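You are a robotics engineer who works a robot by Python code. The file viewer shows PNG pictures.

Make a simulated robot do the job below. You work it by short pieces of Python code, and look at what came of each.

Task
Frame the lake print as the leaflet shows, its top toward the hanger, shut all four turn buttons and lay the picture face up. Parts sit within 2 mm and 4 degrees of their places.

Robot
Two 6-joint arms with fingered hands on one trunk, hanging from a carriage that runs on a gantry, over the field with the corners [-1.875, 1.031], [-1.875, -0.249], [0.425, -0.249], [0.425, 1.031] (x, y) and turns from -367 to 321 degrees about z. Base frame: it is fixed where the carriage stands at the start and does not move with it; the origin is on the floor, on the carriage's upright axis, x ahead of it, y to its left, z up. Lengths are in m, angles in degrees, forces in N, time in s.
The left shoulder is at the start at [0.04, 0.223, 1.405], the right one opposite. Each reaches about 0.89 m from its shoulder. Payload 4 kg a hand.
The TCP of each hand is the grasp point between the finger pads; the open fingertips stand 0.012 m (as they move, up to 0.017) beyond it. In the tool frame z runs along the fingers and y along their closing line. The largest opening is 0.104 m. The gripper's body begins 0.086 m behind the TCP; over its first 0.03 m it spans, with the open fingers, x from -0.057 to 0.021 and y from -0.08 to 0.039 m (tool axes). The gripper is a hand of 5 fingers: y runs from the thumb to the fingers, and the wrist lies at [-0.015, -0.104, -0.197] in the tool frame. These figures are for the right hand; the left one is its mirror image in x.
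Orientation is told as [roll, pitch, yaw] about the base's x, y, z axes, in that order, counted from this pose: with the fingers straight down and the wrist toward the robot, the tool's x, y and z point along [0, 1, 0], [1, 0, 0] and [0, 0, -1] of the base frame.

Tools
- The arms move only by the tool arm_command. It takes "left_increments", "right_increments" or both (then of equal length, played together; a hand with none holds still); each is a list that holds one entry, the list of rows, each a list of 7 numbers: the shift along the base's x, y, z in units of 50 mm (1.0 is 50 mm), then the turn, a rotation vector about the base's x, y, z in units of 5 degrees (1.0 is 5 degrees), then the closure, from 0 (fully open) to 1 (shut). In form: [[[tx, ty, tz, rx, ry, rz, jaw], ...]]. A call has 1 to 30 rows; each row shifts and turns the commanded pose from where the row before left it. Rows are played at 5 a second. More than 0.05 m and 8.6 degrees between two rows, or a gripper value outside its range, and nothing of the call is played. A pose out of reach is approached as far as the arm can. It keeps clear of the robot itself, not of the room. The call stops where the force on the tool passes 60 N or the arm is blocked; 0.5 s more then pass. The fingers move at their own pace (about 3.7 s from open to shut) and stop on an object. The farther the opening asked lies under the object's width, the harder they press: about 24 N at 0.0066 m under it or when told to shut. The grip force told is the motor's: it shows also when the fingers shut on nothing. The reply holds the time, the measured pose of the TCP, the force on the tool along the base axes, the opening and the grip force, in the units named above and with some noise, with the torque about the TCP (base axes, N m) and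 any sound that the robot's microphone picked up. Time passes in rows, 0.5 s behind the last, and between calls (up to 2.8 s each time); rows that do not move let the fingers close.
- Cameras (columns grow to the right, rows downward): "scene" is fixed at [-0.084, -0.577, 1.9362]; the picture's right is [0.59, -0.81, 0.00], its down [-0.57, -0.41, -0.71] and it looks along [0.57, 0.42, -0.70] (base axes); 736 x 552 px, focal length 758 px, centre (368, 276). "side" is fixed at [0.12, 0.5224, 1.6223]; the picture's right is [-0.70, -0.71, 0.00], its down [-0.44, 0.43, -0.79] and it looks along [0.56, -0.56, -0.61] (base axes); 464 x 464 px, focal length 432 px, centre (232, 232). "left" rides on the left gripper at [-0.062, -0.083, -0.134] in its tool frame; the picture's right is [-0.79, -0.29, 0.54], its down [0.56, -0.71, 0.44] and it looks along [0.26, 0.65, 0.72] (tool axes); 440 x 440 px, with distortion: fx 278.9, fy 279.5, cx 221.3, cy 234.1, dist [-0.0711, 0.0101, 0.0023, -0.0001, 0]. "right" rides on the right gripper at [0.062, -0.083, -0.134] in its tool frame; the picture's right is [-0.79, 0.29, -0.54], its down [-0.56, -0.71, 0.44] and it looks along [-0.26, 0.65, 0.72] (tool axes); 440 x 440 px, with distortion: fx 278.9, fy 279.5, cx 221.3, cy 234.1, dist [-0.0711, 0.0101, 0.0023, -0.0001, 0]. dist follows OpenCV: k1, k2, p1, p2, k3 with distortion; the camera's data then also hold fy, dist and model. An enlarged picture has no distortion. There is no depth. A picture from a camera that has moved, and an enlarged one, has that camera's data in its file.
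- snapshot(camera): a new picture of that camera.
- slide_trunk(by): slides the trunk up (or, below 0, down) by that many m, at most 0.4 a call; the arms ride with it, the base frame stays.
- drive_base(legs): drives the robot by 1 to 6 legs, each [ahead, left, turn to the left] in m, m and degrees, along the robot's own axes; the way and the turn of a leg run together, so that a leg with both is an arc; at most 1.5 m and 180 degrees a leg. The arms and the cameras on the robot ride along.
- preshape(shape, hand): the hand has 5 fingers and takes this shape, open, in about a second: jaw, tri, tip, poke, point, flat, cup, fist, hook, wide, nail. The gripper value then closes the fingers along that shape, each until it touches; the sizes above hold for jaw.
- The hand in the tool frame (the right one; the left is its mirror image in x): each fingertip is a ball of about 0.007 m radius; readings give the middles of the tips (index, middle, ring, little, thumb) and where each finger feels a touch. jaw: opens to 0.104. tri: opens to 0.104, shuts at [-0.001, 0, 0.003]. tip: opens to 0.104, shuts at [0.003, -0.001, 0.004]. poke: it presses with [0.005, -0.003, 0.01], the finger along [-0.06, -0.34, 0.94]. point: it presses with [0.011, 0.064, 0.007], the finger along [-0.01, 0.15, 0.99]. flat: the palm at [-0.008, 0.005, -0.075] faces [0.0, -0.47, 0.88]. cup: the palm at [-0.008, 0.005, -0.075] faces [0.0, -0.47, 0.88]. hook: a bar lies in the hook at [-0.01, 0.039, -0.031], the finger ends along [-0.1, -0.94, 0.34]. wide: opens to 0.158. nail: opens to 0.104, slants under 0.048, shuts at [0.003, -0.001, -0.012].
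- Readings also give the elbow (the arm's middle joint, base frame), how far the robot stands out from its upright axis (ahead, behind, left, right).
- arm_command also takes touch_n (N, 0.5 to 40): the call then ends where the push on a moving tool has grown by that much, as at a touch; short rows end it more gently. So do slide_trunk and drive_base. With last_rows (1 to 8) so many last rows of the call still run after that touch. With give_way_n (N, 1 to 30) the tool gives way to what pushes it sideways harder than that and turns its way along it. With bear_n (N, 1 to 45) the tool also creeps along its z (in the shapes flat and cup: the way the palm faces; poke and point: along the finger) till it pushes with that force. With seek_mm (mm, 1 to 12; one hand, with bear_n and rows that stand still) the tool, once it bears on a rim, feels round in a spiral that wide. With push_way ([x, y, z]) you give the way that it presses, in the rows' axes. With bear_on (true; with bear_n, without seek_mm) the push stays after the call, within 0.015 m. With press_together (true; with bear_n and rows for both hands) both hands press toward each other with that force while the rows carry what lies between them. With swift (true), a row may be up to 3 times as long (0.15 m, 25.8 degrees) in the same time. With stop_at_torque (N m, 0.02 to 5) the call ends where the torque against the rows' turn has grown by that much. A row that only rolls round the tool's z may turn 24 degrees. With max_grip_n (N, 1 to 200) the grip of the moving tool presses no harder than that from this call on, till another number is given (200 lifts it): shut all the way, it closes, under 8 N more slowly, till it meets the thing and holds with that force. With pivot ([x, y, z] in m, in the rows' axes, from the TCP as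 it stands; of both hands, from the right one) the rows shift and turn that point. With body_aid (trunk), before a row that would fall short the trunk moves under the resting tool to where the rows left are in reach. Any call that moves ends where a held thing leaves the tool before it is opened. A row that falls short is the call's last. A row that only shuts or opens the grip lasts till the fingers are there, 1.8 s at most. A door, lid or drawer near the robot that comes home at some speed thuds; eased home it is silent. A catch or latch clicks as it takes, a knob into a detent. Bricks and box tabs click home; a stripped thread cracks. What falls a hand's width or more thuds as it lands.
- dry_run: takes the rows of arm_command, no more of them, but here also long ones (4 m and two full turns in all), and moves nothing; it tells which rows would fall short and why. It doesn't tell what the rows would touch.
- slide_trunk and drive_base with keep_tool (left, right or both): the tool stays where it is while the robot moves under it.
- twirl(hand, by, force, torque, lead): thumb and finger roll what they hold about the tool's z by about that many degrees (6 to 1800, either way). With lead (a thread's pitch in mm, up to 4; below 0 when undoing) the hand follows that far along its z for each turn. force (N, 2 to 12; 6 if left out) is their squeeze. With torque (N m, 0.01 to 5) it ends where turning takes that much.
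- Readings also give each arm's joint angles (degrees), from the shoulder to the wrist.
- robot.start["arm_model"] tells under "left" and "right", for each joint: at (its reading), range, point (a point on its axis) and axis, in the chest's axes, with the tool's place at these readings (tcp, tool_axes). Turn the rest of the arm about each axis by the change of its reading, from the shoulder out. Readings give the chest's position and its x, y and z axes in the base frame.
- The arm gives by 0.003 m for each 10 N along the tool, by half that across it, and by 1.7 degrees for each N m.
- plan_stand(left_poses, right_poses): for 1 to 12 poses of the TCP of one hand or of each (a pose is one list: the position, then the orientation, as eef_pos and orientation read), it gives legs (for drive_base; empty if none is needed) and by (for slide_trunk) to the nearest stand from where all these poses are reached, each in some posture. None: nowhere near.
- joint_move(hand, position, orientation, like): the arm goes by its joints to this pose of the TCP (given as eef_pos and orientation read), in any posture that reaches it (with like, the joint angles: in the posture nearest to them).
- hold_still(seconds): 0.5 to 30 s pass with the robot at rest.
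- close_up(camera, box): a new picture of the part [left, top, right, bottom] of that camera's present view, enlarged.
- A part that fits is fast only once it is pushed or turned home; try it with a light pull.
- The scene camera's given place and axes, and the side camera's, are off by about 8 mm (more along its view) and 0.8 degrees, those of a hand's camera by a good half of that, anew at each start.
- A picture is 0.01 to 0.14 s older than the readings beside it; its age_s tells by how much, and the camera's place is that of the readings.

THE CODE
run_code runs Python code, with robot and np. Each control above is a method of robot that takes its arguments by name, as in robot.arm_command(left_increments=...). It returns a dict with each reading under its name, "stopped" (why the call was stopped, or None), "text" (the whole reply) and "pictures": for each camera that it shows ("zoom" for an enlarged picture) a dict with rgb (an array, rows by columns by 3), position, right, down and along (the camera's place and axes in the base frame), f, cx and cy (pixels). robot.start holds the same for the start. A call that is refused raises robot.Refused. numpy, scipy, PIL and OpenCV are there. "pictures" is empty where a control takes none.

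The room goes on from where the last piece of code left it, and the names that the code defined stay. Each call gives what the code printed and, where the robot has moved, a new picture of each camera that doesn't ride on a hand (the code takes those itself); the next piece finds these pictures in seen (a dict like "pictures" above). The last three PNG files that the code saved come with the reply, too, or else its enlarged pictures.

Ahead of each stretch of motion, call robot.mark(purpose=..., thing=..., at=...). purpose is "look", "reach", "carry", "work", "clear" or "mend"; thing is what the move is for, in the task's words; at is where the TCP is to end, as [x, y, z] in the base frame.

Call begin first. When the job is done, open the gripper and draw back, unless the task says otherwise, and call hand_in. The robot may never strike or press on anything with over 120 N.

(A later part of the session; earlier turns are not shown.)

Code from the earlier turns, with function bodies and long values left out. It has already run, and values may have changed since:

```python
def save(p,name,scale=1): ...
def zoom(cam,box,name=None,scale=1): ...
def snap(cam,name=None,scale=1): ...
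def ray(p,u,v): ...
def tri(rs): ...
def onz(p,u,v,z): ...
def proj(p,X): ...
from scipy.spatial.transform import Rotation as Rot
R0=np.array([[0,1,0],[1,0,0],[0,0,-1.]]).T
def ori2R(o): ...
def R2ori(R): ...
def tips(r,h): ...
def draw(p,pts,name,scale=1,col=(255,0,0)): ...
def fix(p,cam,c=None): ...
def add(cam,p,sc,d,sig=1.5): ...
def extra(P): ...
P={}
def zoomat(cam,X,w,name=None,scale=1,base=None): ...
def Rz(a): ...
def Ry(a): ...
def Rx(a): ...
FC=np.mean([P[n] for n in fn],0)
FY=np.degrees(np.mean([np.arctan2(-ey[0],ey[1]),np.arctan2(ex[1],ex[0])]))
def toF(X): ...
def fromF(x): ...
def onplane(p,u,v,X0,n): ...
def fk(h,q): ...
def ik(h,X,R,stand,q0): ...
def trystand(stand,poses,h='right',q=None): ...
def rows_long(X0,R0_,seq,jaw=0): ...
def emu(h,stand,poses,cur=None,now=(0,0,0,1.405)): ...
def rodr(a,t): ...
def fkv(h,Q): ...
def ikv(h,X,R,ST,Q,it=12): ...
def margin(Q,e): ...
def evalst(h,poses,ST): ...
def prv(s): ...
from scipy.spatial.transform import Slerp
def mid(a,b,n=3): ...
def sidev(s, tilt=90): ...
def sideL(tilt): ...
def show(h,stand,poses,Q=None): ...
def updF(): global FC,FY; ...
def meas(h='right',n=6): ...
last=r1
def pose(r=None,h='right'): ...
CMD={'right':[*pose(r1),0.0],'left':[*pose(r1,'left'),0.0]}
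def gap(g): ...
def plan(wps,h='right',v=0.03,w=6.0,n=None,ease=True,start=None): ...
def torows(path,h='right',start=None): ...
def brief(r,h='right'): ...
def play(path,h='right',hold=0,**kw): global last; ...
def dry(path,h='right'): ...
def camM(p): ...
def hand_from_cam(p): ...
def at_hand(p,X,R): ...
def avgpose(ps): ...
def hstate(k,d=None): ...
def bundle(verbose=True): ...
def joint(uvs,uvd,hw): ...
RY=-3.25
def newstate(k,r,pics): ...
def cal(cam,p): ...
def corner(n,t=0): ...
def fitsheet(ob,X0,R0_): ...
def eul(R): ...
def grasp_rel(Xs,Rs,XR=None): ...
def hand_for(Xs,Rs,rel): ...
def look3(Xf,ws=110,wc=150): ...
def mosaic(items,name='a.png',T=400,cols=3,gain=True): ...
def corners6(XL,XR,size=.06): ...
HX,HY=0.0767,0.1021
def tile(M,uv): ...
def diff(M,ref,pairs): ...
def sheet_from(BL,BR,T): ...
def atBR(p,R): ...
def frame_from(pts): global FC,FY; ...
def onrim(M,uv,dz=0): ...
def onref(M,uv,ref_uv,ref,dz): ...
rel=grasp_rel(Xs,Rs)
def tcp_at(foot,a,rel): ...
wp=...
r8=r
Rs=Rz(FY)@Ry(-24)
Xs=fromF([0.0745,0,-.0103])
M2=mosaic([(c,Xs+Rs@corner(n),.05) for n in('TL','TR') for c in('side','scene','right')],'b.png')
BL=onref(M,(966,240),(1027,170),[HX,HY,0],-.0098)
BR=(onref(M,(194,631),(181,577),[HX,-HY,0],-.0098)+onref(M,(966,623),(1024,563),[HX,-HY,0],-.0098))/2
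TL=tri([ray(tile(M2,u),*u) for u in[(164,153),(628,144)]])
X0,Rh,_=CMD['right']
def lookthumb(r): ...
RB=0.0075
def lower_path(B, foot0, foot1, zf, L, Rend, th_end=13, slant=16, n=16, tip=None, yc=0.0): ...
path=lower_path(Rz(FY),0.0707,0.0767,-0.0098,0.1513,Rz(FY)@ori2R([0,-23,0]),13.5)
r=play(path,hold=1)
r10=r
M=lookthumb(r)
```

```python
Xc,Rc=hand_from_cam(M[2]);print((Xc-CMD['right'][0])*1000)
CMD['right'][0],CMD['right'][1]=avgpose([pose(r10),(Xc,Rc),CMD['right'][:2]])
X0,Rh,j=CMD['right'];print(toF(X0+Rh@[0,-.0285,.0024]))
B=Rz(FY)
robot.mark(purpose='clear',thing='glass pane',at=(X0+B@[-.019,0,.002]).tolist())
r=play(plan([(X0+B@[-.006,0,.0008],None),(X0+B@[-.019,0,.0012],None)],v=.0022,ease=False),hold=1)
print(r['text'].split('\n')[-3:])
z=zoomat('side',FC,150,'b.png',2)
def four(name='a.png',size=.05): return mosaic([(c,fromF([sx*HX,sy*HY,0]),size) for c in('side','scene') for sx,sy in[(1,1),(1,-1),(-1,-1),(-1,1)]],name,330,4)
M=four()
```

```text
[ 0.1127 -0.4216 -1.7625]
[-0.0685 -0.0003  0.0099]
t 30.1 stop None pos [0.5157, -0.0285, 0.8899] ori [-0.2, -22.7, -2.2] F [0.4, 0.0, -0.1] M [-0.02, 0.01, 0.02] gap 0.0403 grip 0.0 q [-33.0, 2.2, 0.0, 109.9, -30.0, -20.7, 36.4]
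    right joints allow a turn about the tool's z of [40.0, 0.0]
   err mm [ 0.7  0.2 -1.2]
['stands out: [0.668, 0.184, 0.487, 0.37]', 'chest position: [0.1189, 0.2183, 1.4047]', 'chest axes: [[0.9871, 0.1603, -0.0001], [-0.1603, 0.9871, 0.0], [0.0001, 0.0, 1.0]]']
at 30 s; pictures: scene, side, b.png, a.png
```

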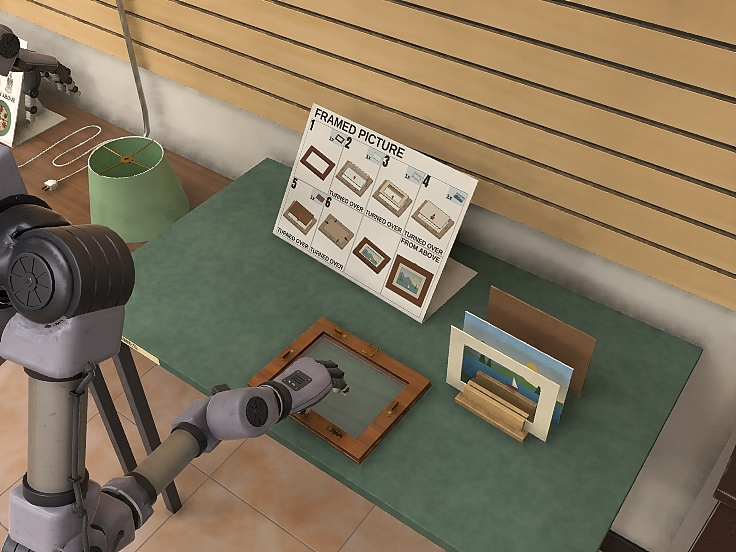

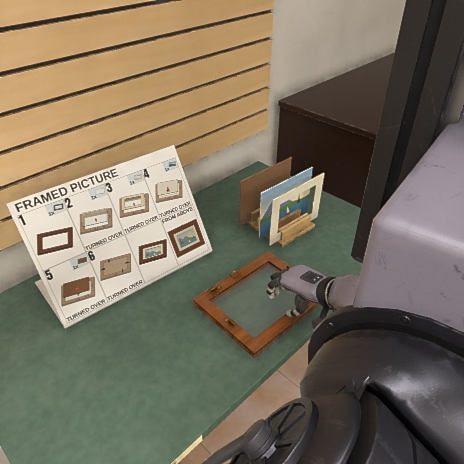

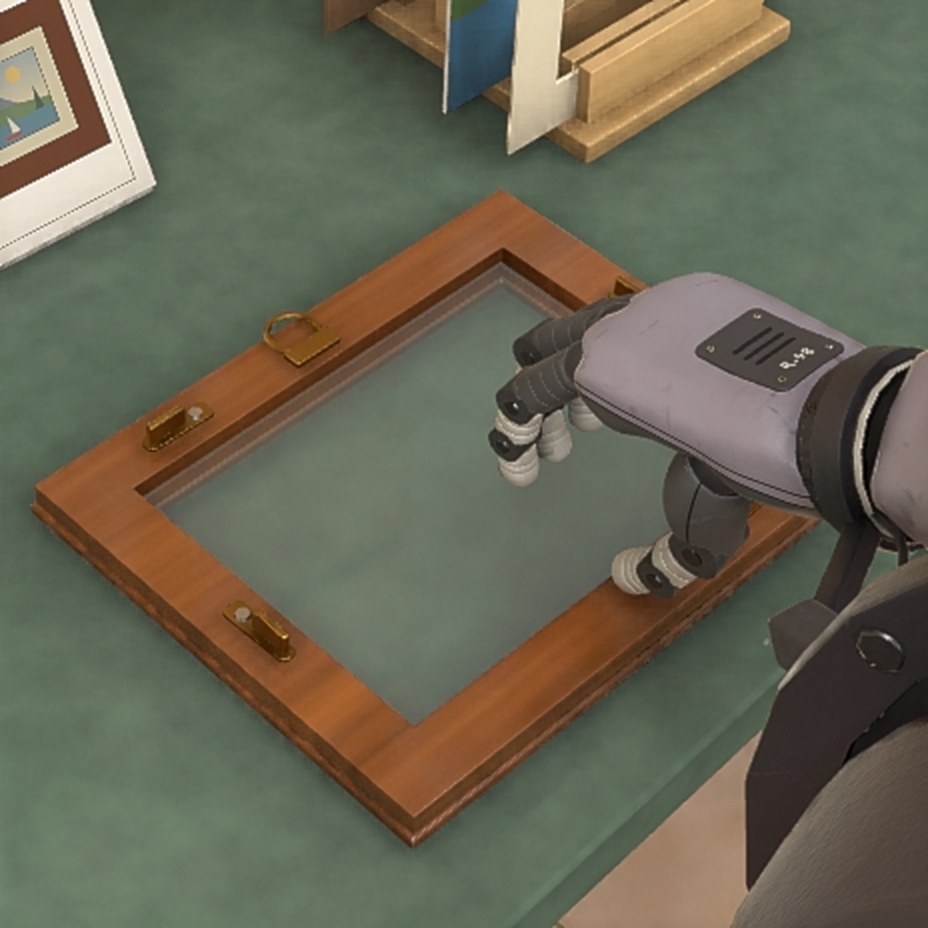

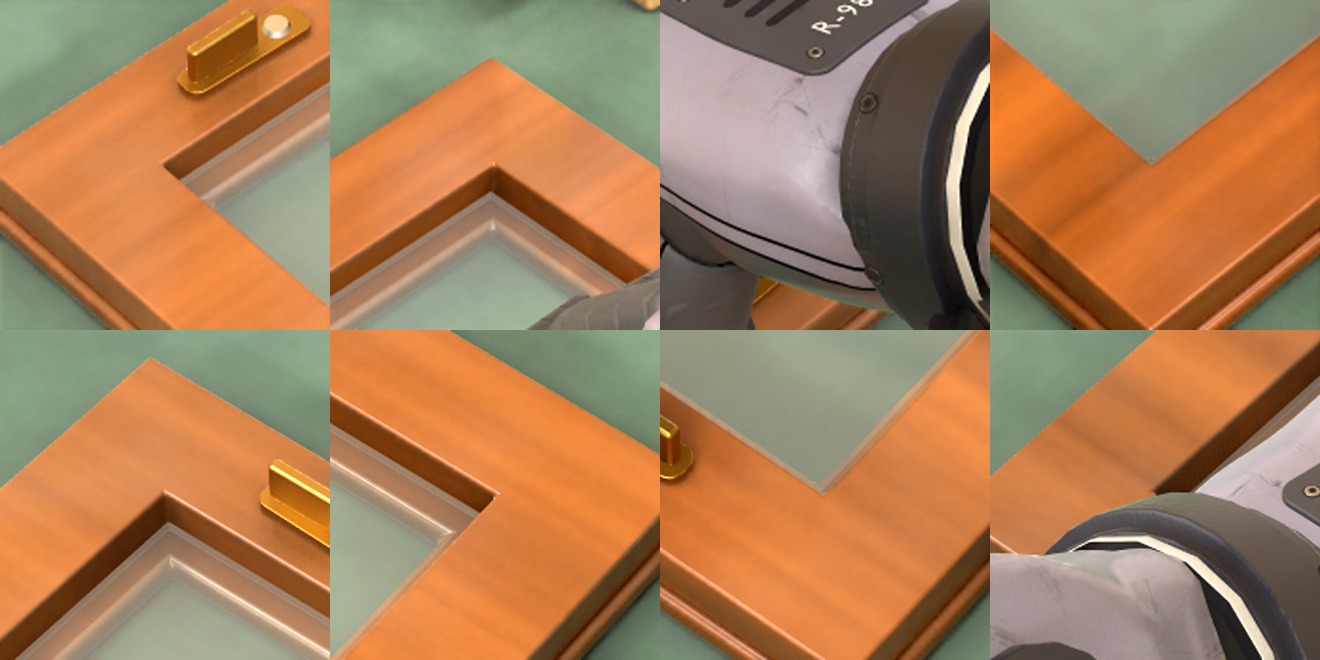

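```python
frame_from([([HX,HY],onrim(M,(161,164))),([HX,-HY],onrim(M,(495,164))),([-HX,HY],onrim(M,(1153,165))),([HX,HY],onrim(M,(165,491))),([HX,-HY],onrim(M,(499,495))),([-HX,-HY],onrim(M,(826,495)))])
G=np.array([0.6838,-0.2889,1.003])
robot.mark(purpose='reach',thing='mat',at=G.tolist())
path=plan([([0.53,-0.04,0.935],[0,-18,-2.5])],v=.015)
print(dry(path));r=play(path)
r=robot.preshape(shape='tri',hand='right');last=r;CMD['right'][2]=0.0;brief(r)
path=plan([([0.58,-0.10,1.04],[0,-8,-3],gap(.014)),([0.672,-0.26,1.052],[0,0,RY]),([G[0],G[1],1.03],None,None,.015)],v=.024)
print(len(path),dry(path));r=play(path,hold=1);r11=r
print(r['right_fingertips'])
h=snap('right');draw(fix(h,'right'),np.array([P[n] for n in('mat_L','mat_R','pr_L','pr_R','bk_L')]),'a.png',2)
print((hand_from_cam(h)[0]-CMD['right'][0])*1000)
k=zoomat('side',G+[0,0,.02],90);draw(fix(k,'side'),np.vstack([tips(r,'right'),[P[n] for n in('mat_L','mat_R','pr_L','pr_R','bk_L')]]),'b.png',2)
```

```text
frame [ 0.5776 -0.0311  0.8668] -2.487272106835869 [[0.2, 0.3], [-0.0, -0.3], [-0.4, 0.2], [0.3, 0.7], [0.2, -0.6], [-0.3, -0.3]]
every row is in reach
t 31.6 stop None pos [0.531, -0.0391, 0.9359] ori [0.2, -18.0, -2.7] F [-0.3, -0.2, -1.2] M [0.0, -0.02, -0.03] gap 0.0403 grip 0.1 q [-30.4, 5.6, 0.0, 121.5, -14.7, -38.5, 24.3]
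    right joints allow a turn about the tool's z of [40.0, -140.0]
   err mm [1.  0.9 0.9]
t 32.5 stop None pos [0.5306, -0.039, 0.9355] ori [0.2, -18.0, -2.7] F [-0.1, -0.8, 0.1] M [0.01, 0.01, -0.02] gap 0.0967 grip 0.0 q [-30.4, 5.6, 0.0, 121.4, -14.8, -38.4, 24.4]
18 every row is in reach
t 37.4 stop None pos [0.684, -0.2888, 1.0299] ori [0.0, 0.0, -3.5] F [-0.8, 0.0, -0.1] M [0.01, 0.03, 0.01] gap 0.0134 grip 0.0 q [-4.7, 61.0, 0.0, 96.1, 47.3, -53.3, 22.6]
    right joints allow a turn about the tool's z of [150.0, -90.0]
   err mm [ 0.2  0.1 -0.1]
[[0.0071, 0.0135, 0.0039], [-0.0103, 0.0145, 0.0038], [-0.0262, -0.0065, -0.0549], [-0.0426, -0.0107, -0.0621], [-0.0004, -0.0155, 0.0027]]
[ 2.0005  0.4377 -0.0348]
at 37 s; pictures: scene, side, a.png, b.png
```

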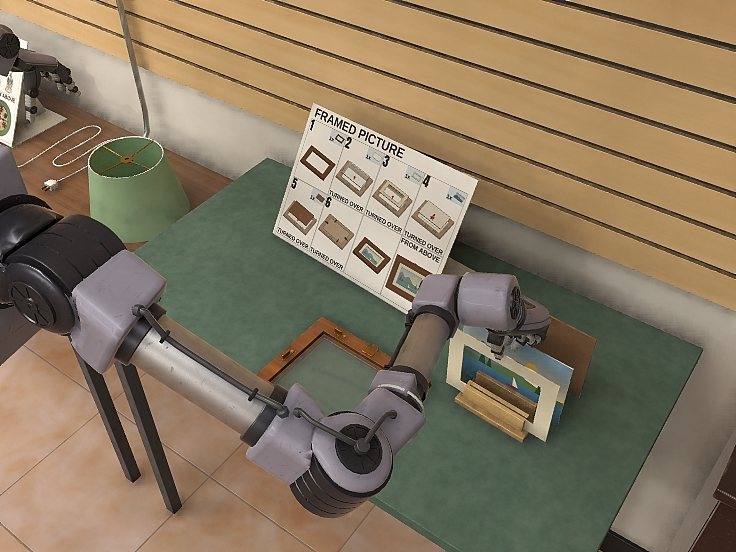

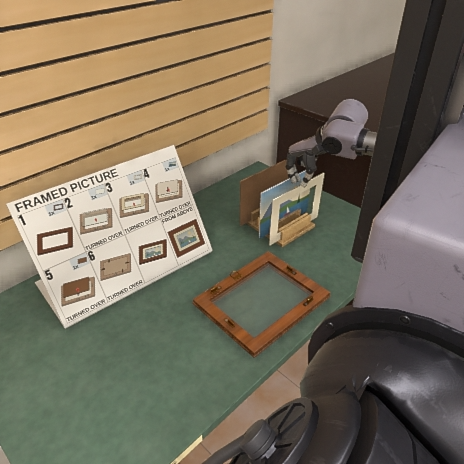

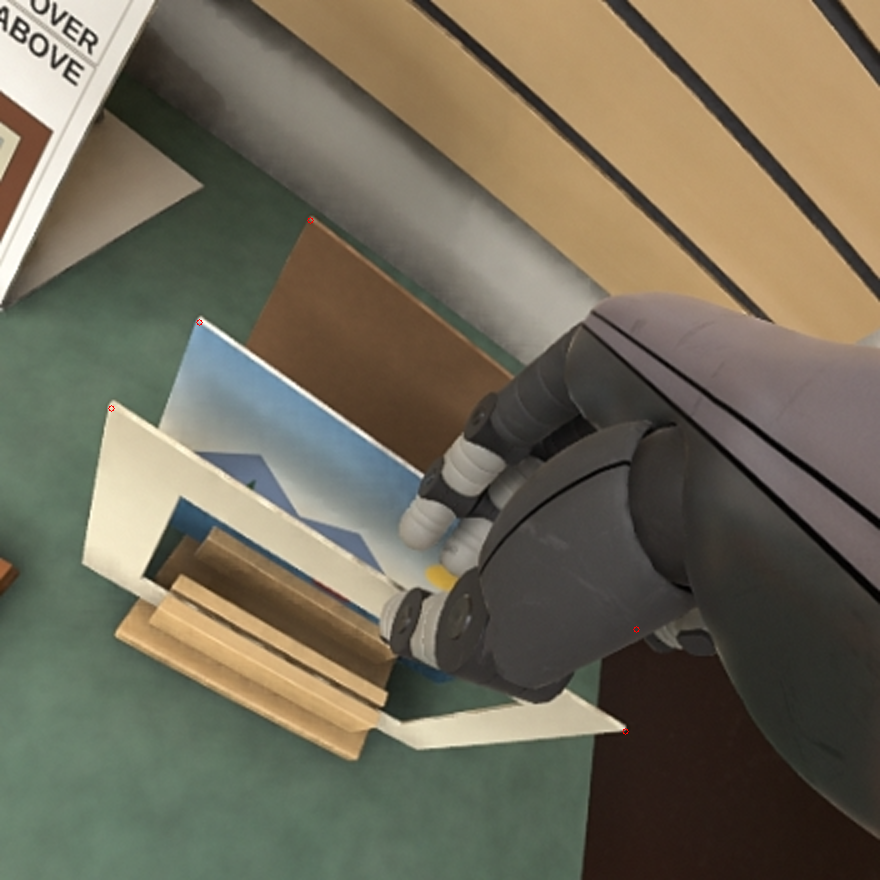

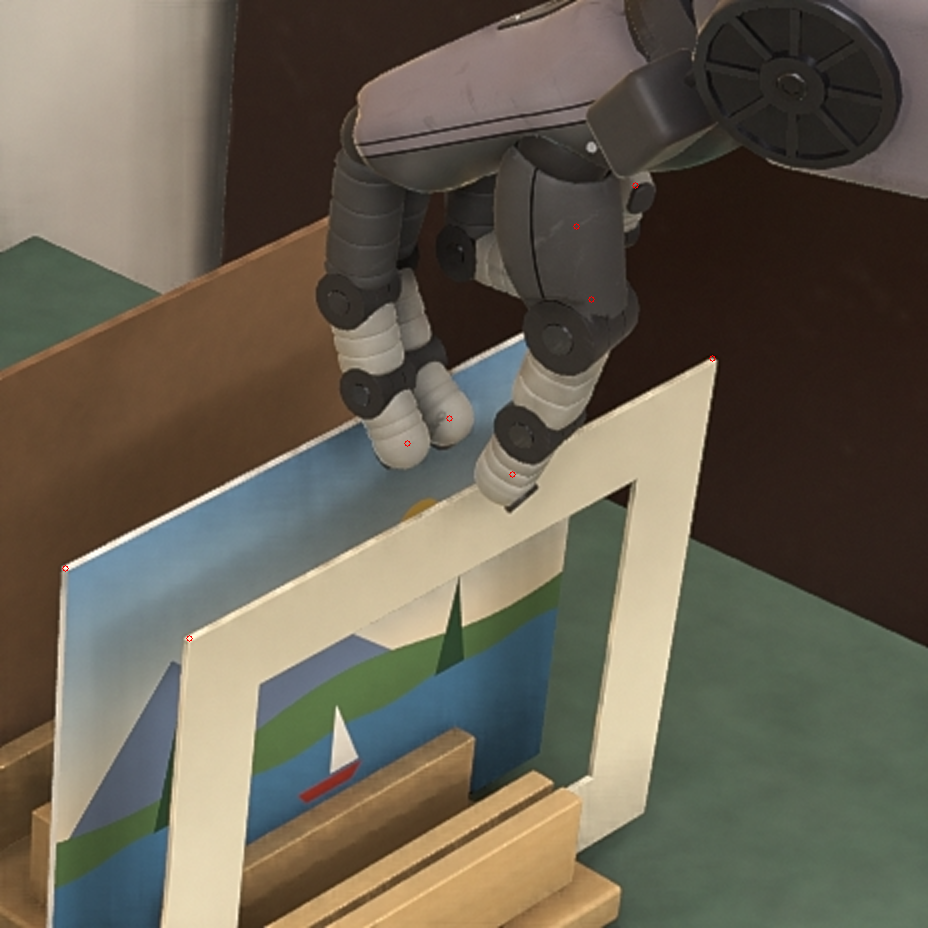

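```python
CMD['right'][0],CMD['right'][1]=avgpose([pose(r11),hand_from_cam(h),CMD['right'][:2]])
r=play(plan([(G+[0,0,.018],[0,0,RY],gap(.0105)),(G,None)],v=.005,ease=False),touch_n=4)
assert not r['stopped']
r=play([(G,CMD['right'][1],1.0)],hold=1,max_grip_n=18)
print(r['right_fingertips'])
assert r['right_grip_force']>10
rel=(np.array([0.001,0,0.1395]),R0)
a=hand_for(fromF([0.078,-0.02,0.036]),Rz(FY)@Ry(-18),rel)
b=hand_for(fromF([0.070,0,0.009]),Rz(FY)@Ry(-24),rel)
robot.mark(purpose='carry',thing='mat',at=b[0].tolist())
path=plan([(G+[0,0,.036],None,None,.008),(G+[-0.003,0.03,.047],None,None,.016),(*a,None,.026),(*b,None,.012)],w=4)
print(len(path),dry(path));r=play(path,hold=1);r12=r
M=corners6(fromF([.07,.1,.003]),fromF([.07,-.1,.003]))
Rs=Rz(FY)@Ry(-24);Xs=fromF([0.070,0,.009])
M2=mosaic([(c,Xs+Rs@corner(n),.05) for n in('TL','TR') for c in('side','scene')],'b.png',300,4)
```

```text
t 39.1 stop None pos [0.6843, -0.2885, 1.0018] ori [0.0, 0.0, -3.5] F [0.1, 0.1, 0.6] M [0.0, -0.01, 0.02] gap 0.0102 grip 0.1 q [-3.2, 56.2, 0.0, 92.9, 44.8, -52.9, 19.1]
    right joints allow a turn about the tool's z of [150.0, -80.0]
   err mm [ 0.5  0.4 -1.2]
t 40.8 stop None pos [0.6841, -0.2884, 1.0015] ori [0.0, 0.0, -3.5] F [0.6, 0.6, -0.4] M [-0.01, -0.02, 0.03] gap 0.0001 grip 17.8 q [-3.2, 56.3, 0.0, 93.0, 44.8, -52.8, 19.2]
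    left_mean force [-0.1, 0.16, -0.02]
    right_mean force [0.02, -0.11, 0.34]
    right_touch [[0.0063, 0.0018, 0.0042], [-0.0095, 0.002, 0.003], None, None, [-0.0014, -0.0001, 0.0027]]
    right joints allow a turn about the tool's z of [150.0, -80.0]
   err mm [ 0.3  0.5 -1.5]
[[0.0053, 0.0061, 0.0039], [-0.01, 0.0057, 0.0032], [-0.0272, -0.0062, -0.0627], [-0.0413, -0.0093, -0.0663], [-0.001, -0.0063, 0.0026]]
21 every row is in reach
t 45.5 stop None pos [0.5922, -0.0325, 1.0033] ori [0.0, -24.0, -2.6] F [-0.2, -0.7, -0.1] M [-0.02, -0.01, -0.01] gap 0.0001 grip 17.8 q [-20.8, 5.8, 0.0, 125.5, -12.9, -45.9, 20.7]
    right_touch [[0.0056, 0.0013, 0.0034], [-0.01, 0.0011, 0.0027], None, None, [0.0005, -0.0004, 0.0036]]
    right joints allow a turn about the tool's z of [40.0, -140.0]
   err mm [ 0.5 -0.8 -0.3]
at 45 s; pictures: scene, side, a.png, b.png
```

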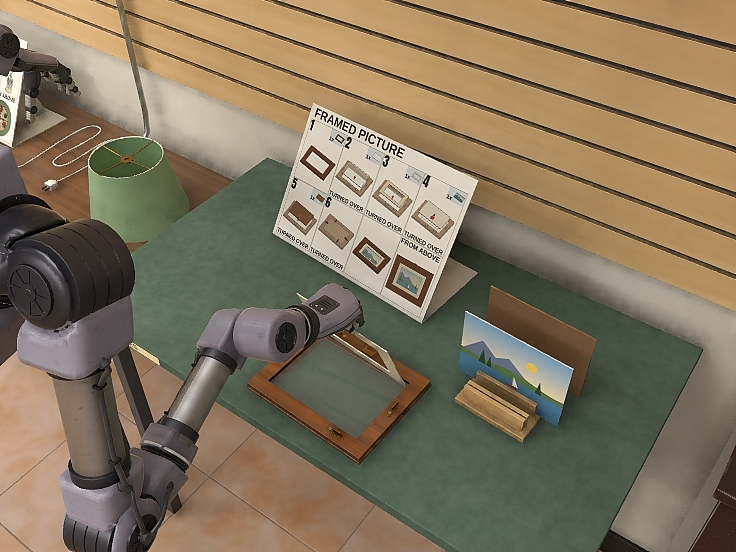

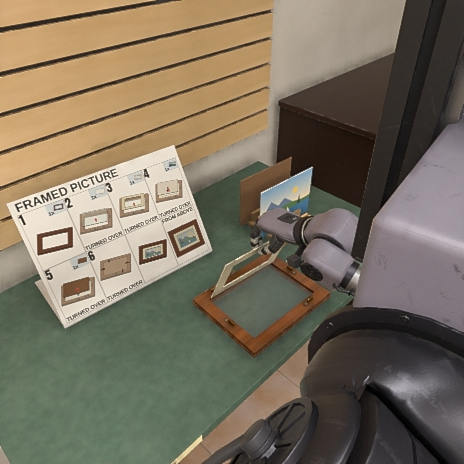

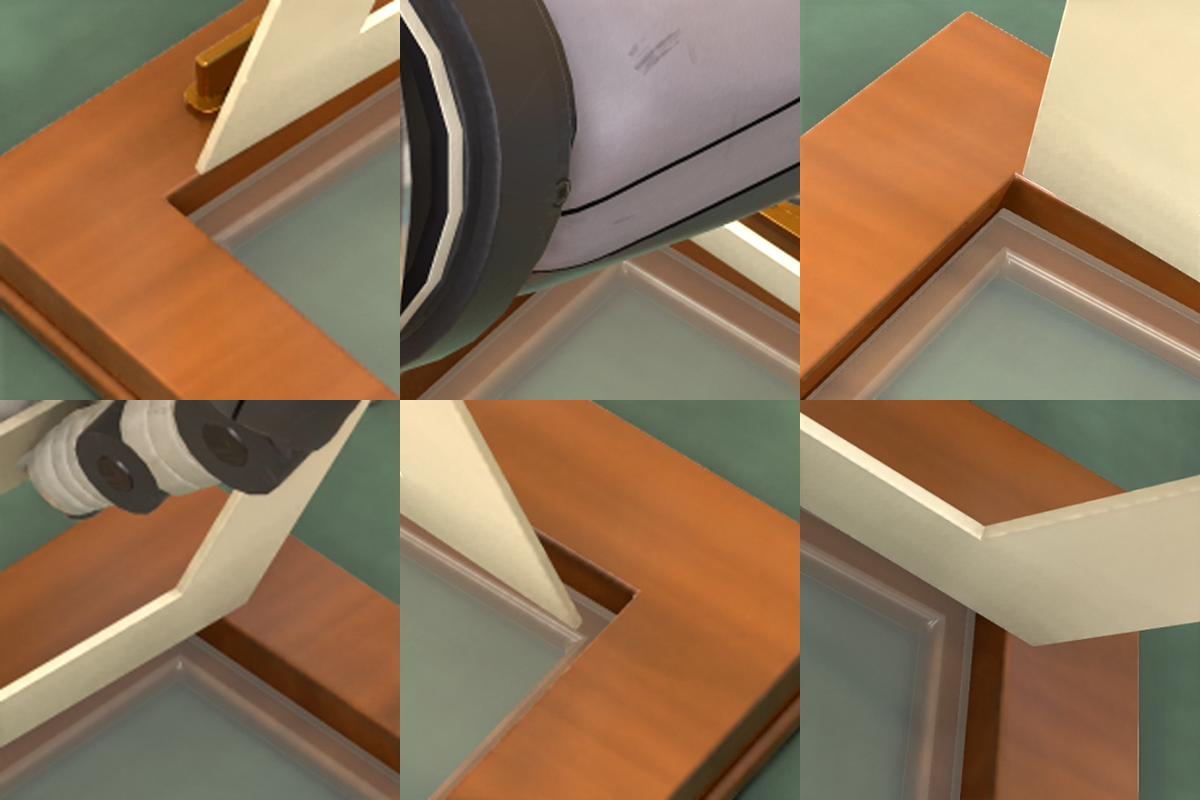

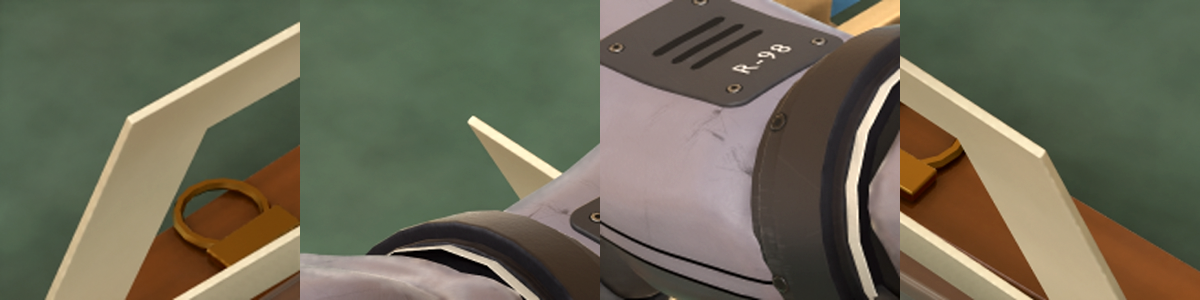

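```python
def T_(M,*uvs):
    Y,e=tri([ray(tile(M,u),*u) for u in uvs]);print('  F',(toF(Y)*1000).round(1),(np.array(e)*1000).round(1));return Y
BL=diff(M,[HX,HY,0],[((164,197),(202,175)),((1017,172),(1024,178))])
BR=T_(M,(249,600),(574,630))
TL=T_(M2,(131,123),(467,121))
print(np.linalg.norm(BL-BR),np.linalg.norm(TL-BL))
Xs,Rs=sheet_from(BL,BR,TL);print(toF(Xs),eul(Rz(FY).T@Rs),Rs.T@(CMD['right'][0]-Xs))
Xs2,Rs2=fitsheet([('side',M2[0],1,{'TL':(131,123)}),('scene',M2[1],1,{'TL':(467,121)}),('scene',M2[3],1,{'TR':(1041,158)}),('side',M[0],1,{'BL':(202,175)}),('side',M[3],1,{'BR':(249,600)}),('scene',M[4],1,{'BR':(574,630)})],Xs,Rs)
print(toF(Xs2),eul(Rz(FY).T@Rs2))
```

```text
F [69.6 99.   8.4] res [0.3 0.3] shift [[-0.3, -0.3, -0.0], [-0.9, 0.1, -0.7]]
  F [  59.7 -102.5    8.1] [0.2 0.2]
  F [ 14.  101.2 150.8] [0.1 0.1]
0.2016871896538318 0.15290752969746707
[ 0.0647 -0.0017  0.0082] [  0.08 -21.32  -2.83] [-0.0003 -0.0006  0.1382]
res mm [ 0.1 -0.1  0.3  0.3 -0.4 -0.3  0.2 -0.1 -0.1  0.4  0.1 -0.2]
[ 0.0646 -0.0013  0.0088] [  0.6  -21.32  -2.84]
at 45 s; pictures: none, as the robot has not moved
```

```python
Xs,Rs=avgpose([(Xs,Rs),(Xs2,Rs2)])
rel=grasp_rel(Xs,Rs)
def Rsh(a,roll): return Rz(FY)@Rx(roll)@Ry(-a)
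wp=[(*atBR([0.0700,-0.0990,0.001],Rsh(21.5,1.5)),None,.004),
    (*atBR([0.0715,-0.0990,-0.004],Rsh(21.5,1.6)),None,.003),
    (*atBR([0.0720,-0.1024,-0.0045],Rsh(21.5,1.5)),None,.002),
    (*atBR([0.0725,-0.1022,-0.0052],Rsh(21.5,0)),None,.002)]
r=play(plan(wp,ease=False),hold=1,touch_n=3);r13=r
M=corners6(fromF([.07,.1,.0]),fromF([.07,-.1,.0]),.05)
```

```text
t 47.6 stop None pos [0.5997, -0.0335, 0.9888] ori [-0.2, -23.9, 0.2] F [0.2, 0.1, 0.0] M [0.06, -0.03, 0.01] gap 0.0001 grip 17.8 q [-20.3, 8.0, 0.0, 122.6, -9.9, -43.2, 19.5]
    right_touch [[0.0056, 0.0026, 0.0033], [-0.01, 0.0002, 0.0031], None, None, [0.0001, 0.0003, 0.0031]]
    right joints allow a turn about the tool's z of [50.0, -140.0]
   err mm [ 0.6 -0.2 -0.9]
at 48 s; pictures: scene, side, a.png
```

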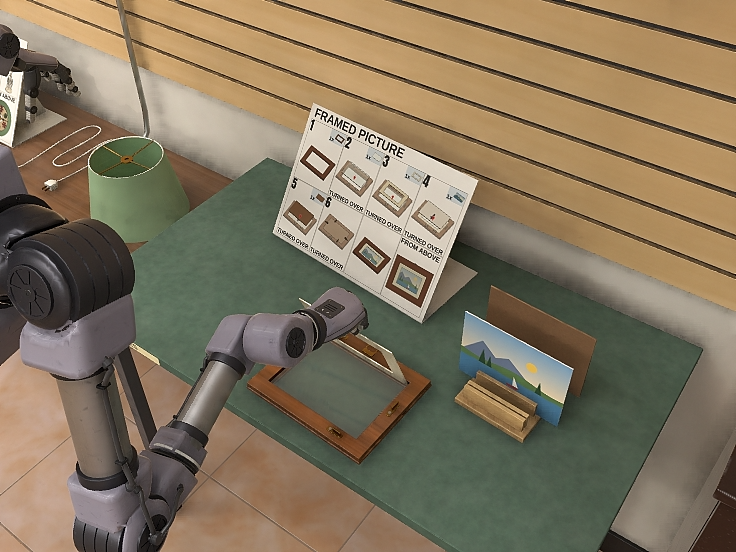

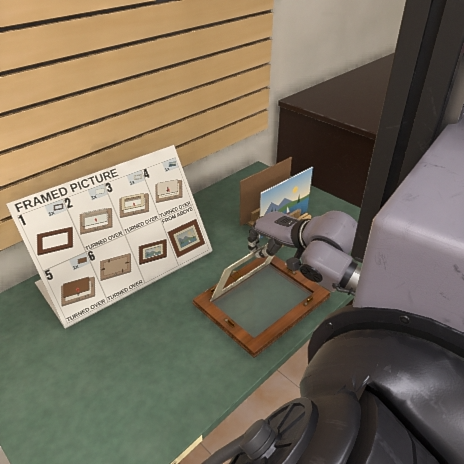

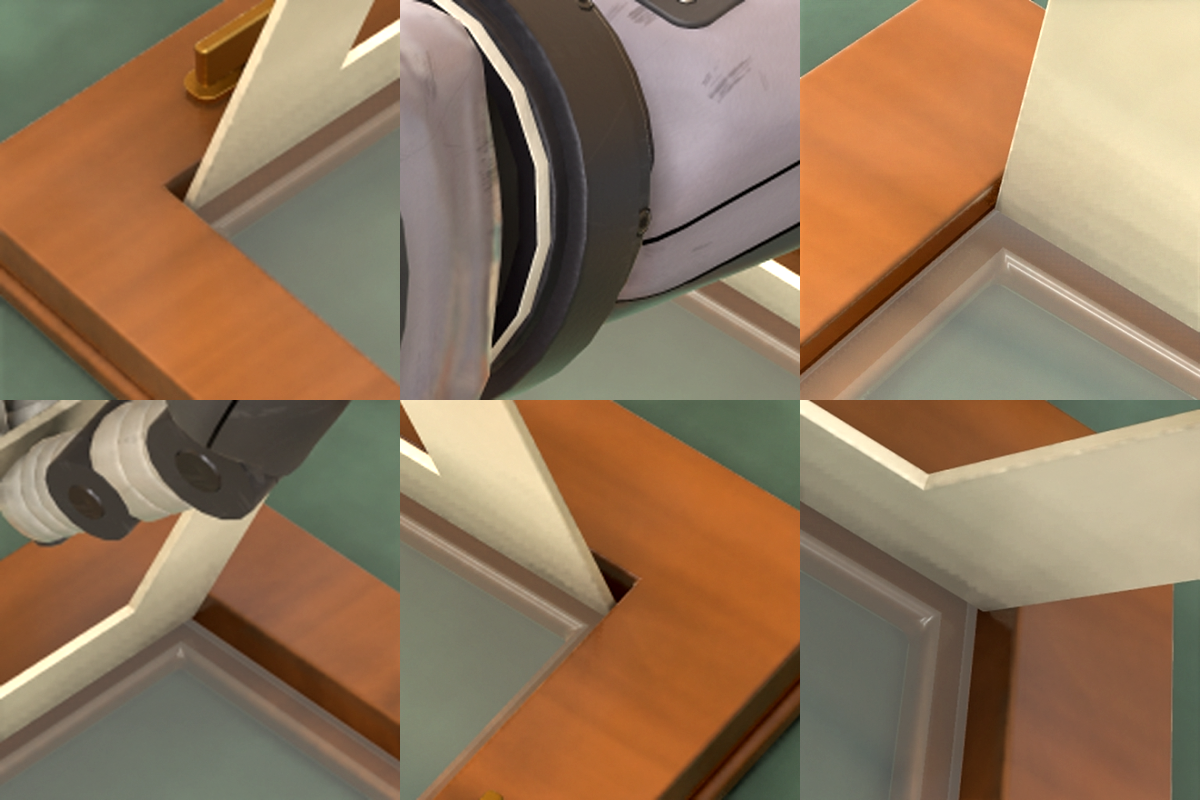

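```python
BR=T_(M,(193,617),(611,611))
X0,Rh,_=CMD['right']
X1=X0+Rz(FY)@[0.0005,0.0006,-0.0013]
r=play([(X1,Rh,1.0)]+[(X1+[0,0,-.0001*i],Rh,gap(.04)) for i in range(1,7)]);r14=r
C=toF(tips(r,'right')[4]);print(C,r['right_fingertips'])
M=lookthumb(r)
```

```text
F [  72.3 -100.3   -5.6] [0.6 0.6]
t 50.4 stop None pos [0.5994, -0.0307, 0.9879] ori [-0.2, -23.9, 0.2] F [0.1, 0.5, 0.8] M [-0.01, -0.01, -0.03] gap 0.0408 grip 0.1 q [-20.2, 7.8, 0.0, 122.2, -9.9, -42.9, 19.4]
    right joints allow a turn about the tool's z of [50.0, -140.0]
   err mm [-0.3  2.   0.1]
[-0.0025  0.0003  0.1065] [[0.0086, 0.0267, 0.0046], [-0.0102, 0.0274, 0.0034], [-0.0257, -0.0071, -0.0542], [-0.0428, -0.0104, -0.0621], [0.0001, -0.0282, 0.0035]]
at 50 s; pictures: scene, side, a.png
```

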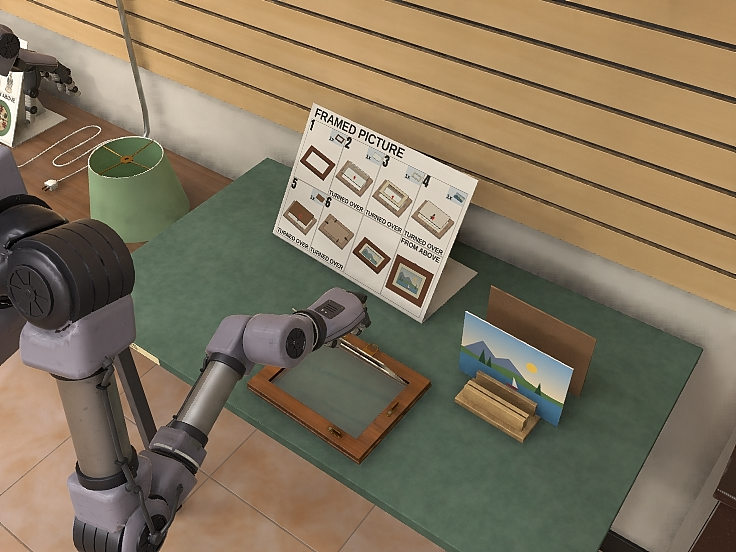

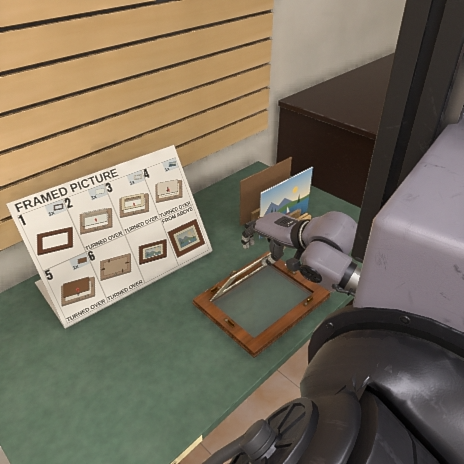

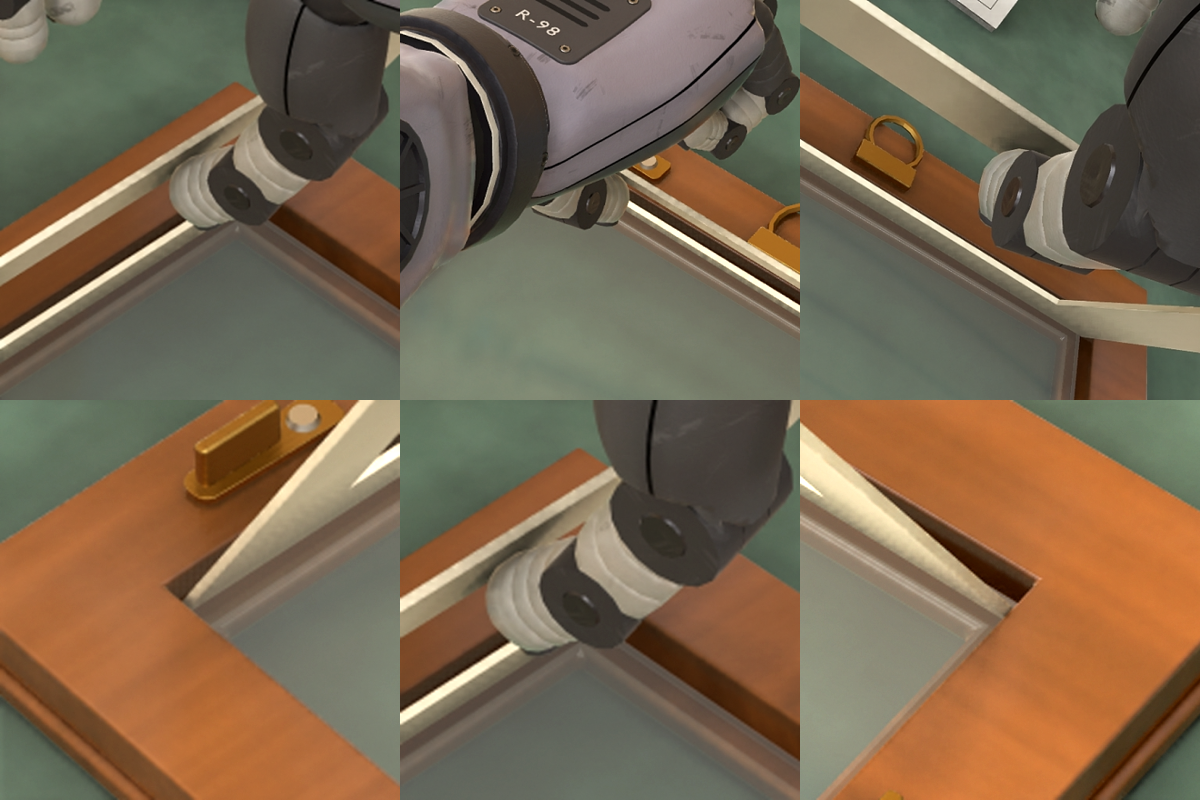

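```python
TIP=np.array([0,-0.0283,0.0026])
path=lower_path(Rz(FY),0.0735,0.0765,-0.0078,0.1513,Rz(FY)@ori2R([0,-23,0]),13.0,tip=TIP,n=14)
print(dry(path))
r=play(path,hold=1);r15=r
print(toF(tips(r,'right')[4]))
M=lookthumb(r)
z=zoomat('side',FC,150,'b.png',2)
```

```text
th0 59.612523571381494 d0 0.013682185469659214 psi 51.0 E [-0.0709  0.0262] C [-0.0689  0.0119]
every row is in reach
t 53.7 stop None pos [0.5332, -0.0287, 0.8911] ori [0.3, -23.2, -2.4] F [0.0, 0.0, -0.5] M [0.0, 0.03, 0.0] gap 0.0407 grip 0.1 q [-30.2, 2.9, 0.0, 108.6, -27.7, -21.6, 35.0]
    right joints allow a turn about the tool's z of [50.0, -160.0]
   err mm [-0.5  0.5 -1. ]
[-0.069   0.0005  0.01  ]
at 54 s; pictures: scene, side, a.png, b.png
```

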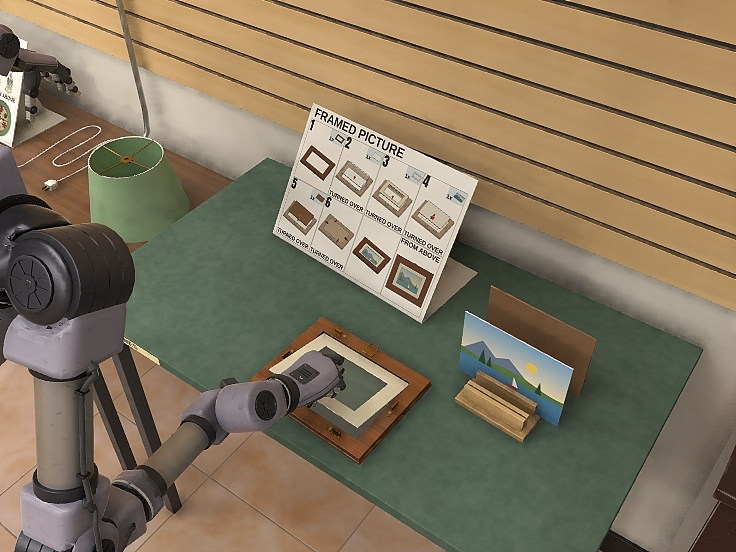

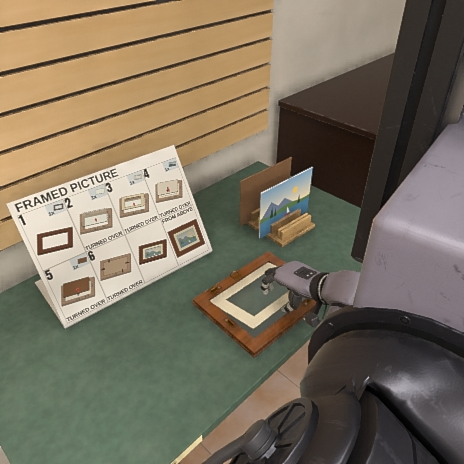

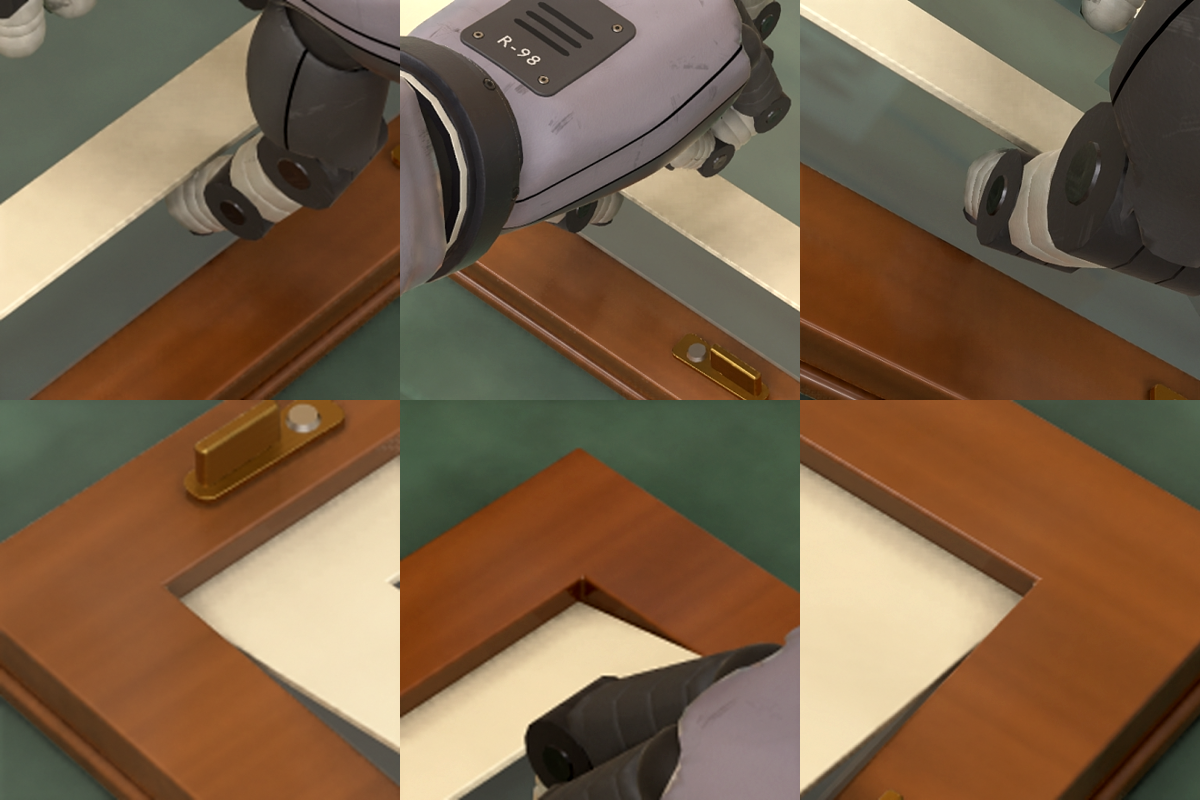

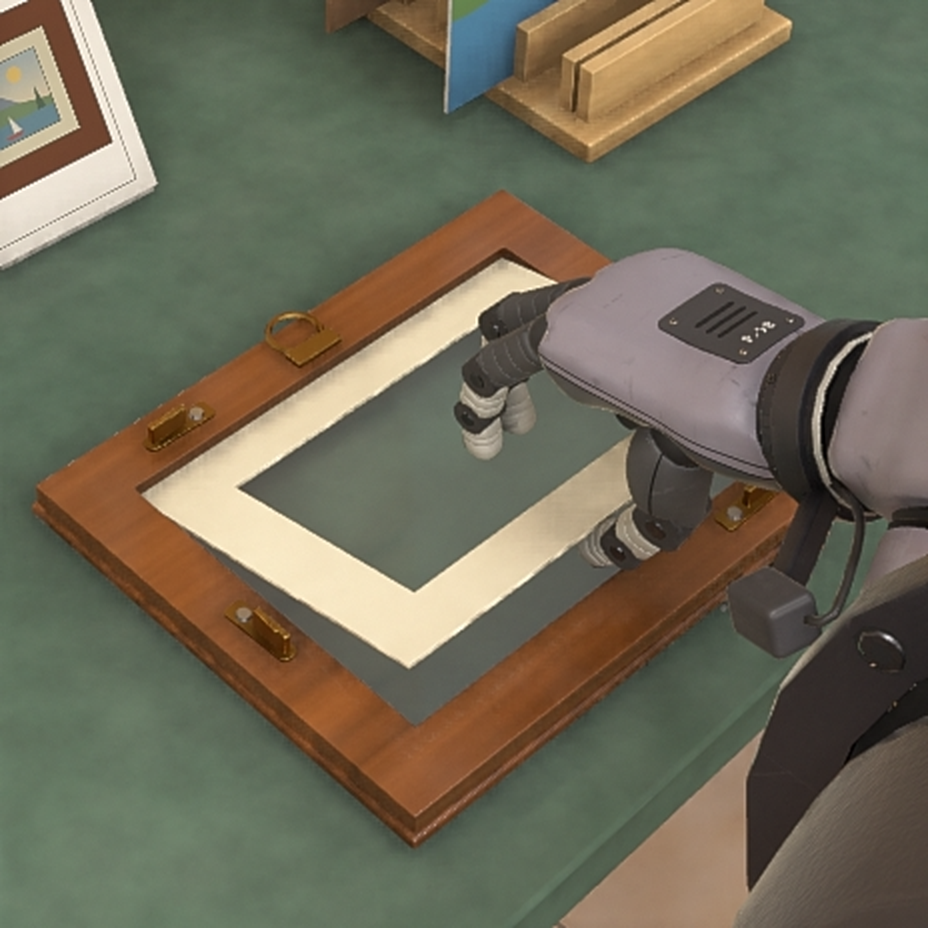

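```python
X0,Rh,j=CMD['right'];B=Rz(FY)
robot.mark(purpose='clear',thing='mat',at=(X0+B@[-.018,0,.001]).tolist())
r=play(plan([(X0+B@[-.006,0,.0005],None),(X0+B@[-.018,0,.001],None)],v=.0024,ease=False),hold=1);r16=r
z=zoomat('side',FC,150,'b.png',2)
M=four()
```

```text
t 55.8 stop None pos [0.5158, -0.0289, 0.893] ori [0.3, -23.2, -2.4] F [0.4, 0.4, 0.4] M [0.04, -0.02, 0.01] gap 0.0407 grip 0.1 q [-33.2, 2.7, 0.0, 109.8, -30.4, -20.1, 37.6]
    right joints allow a turn about the tool's z of [40.0, 0.0]
   err mm [ 0.1 -0.5 -0.1]
at 56 s; pictures: scene, side, b.png, a.png
```

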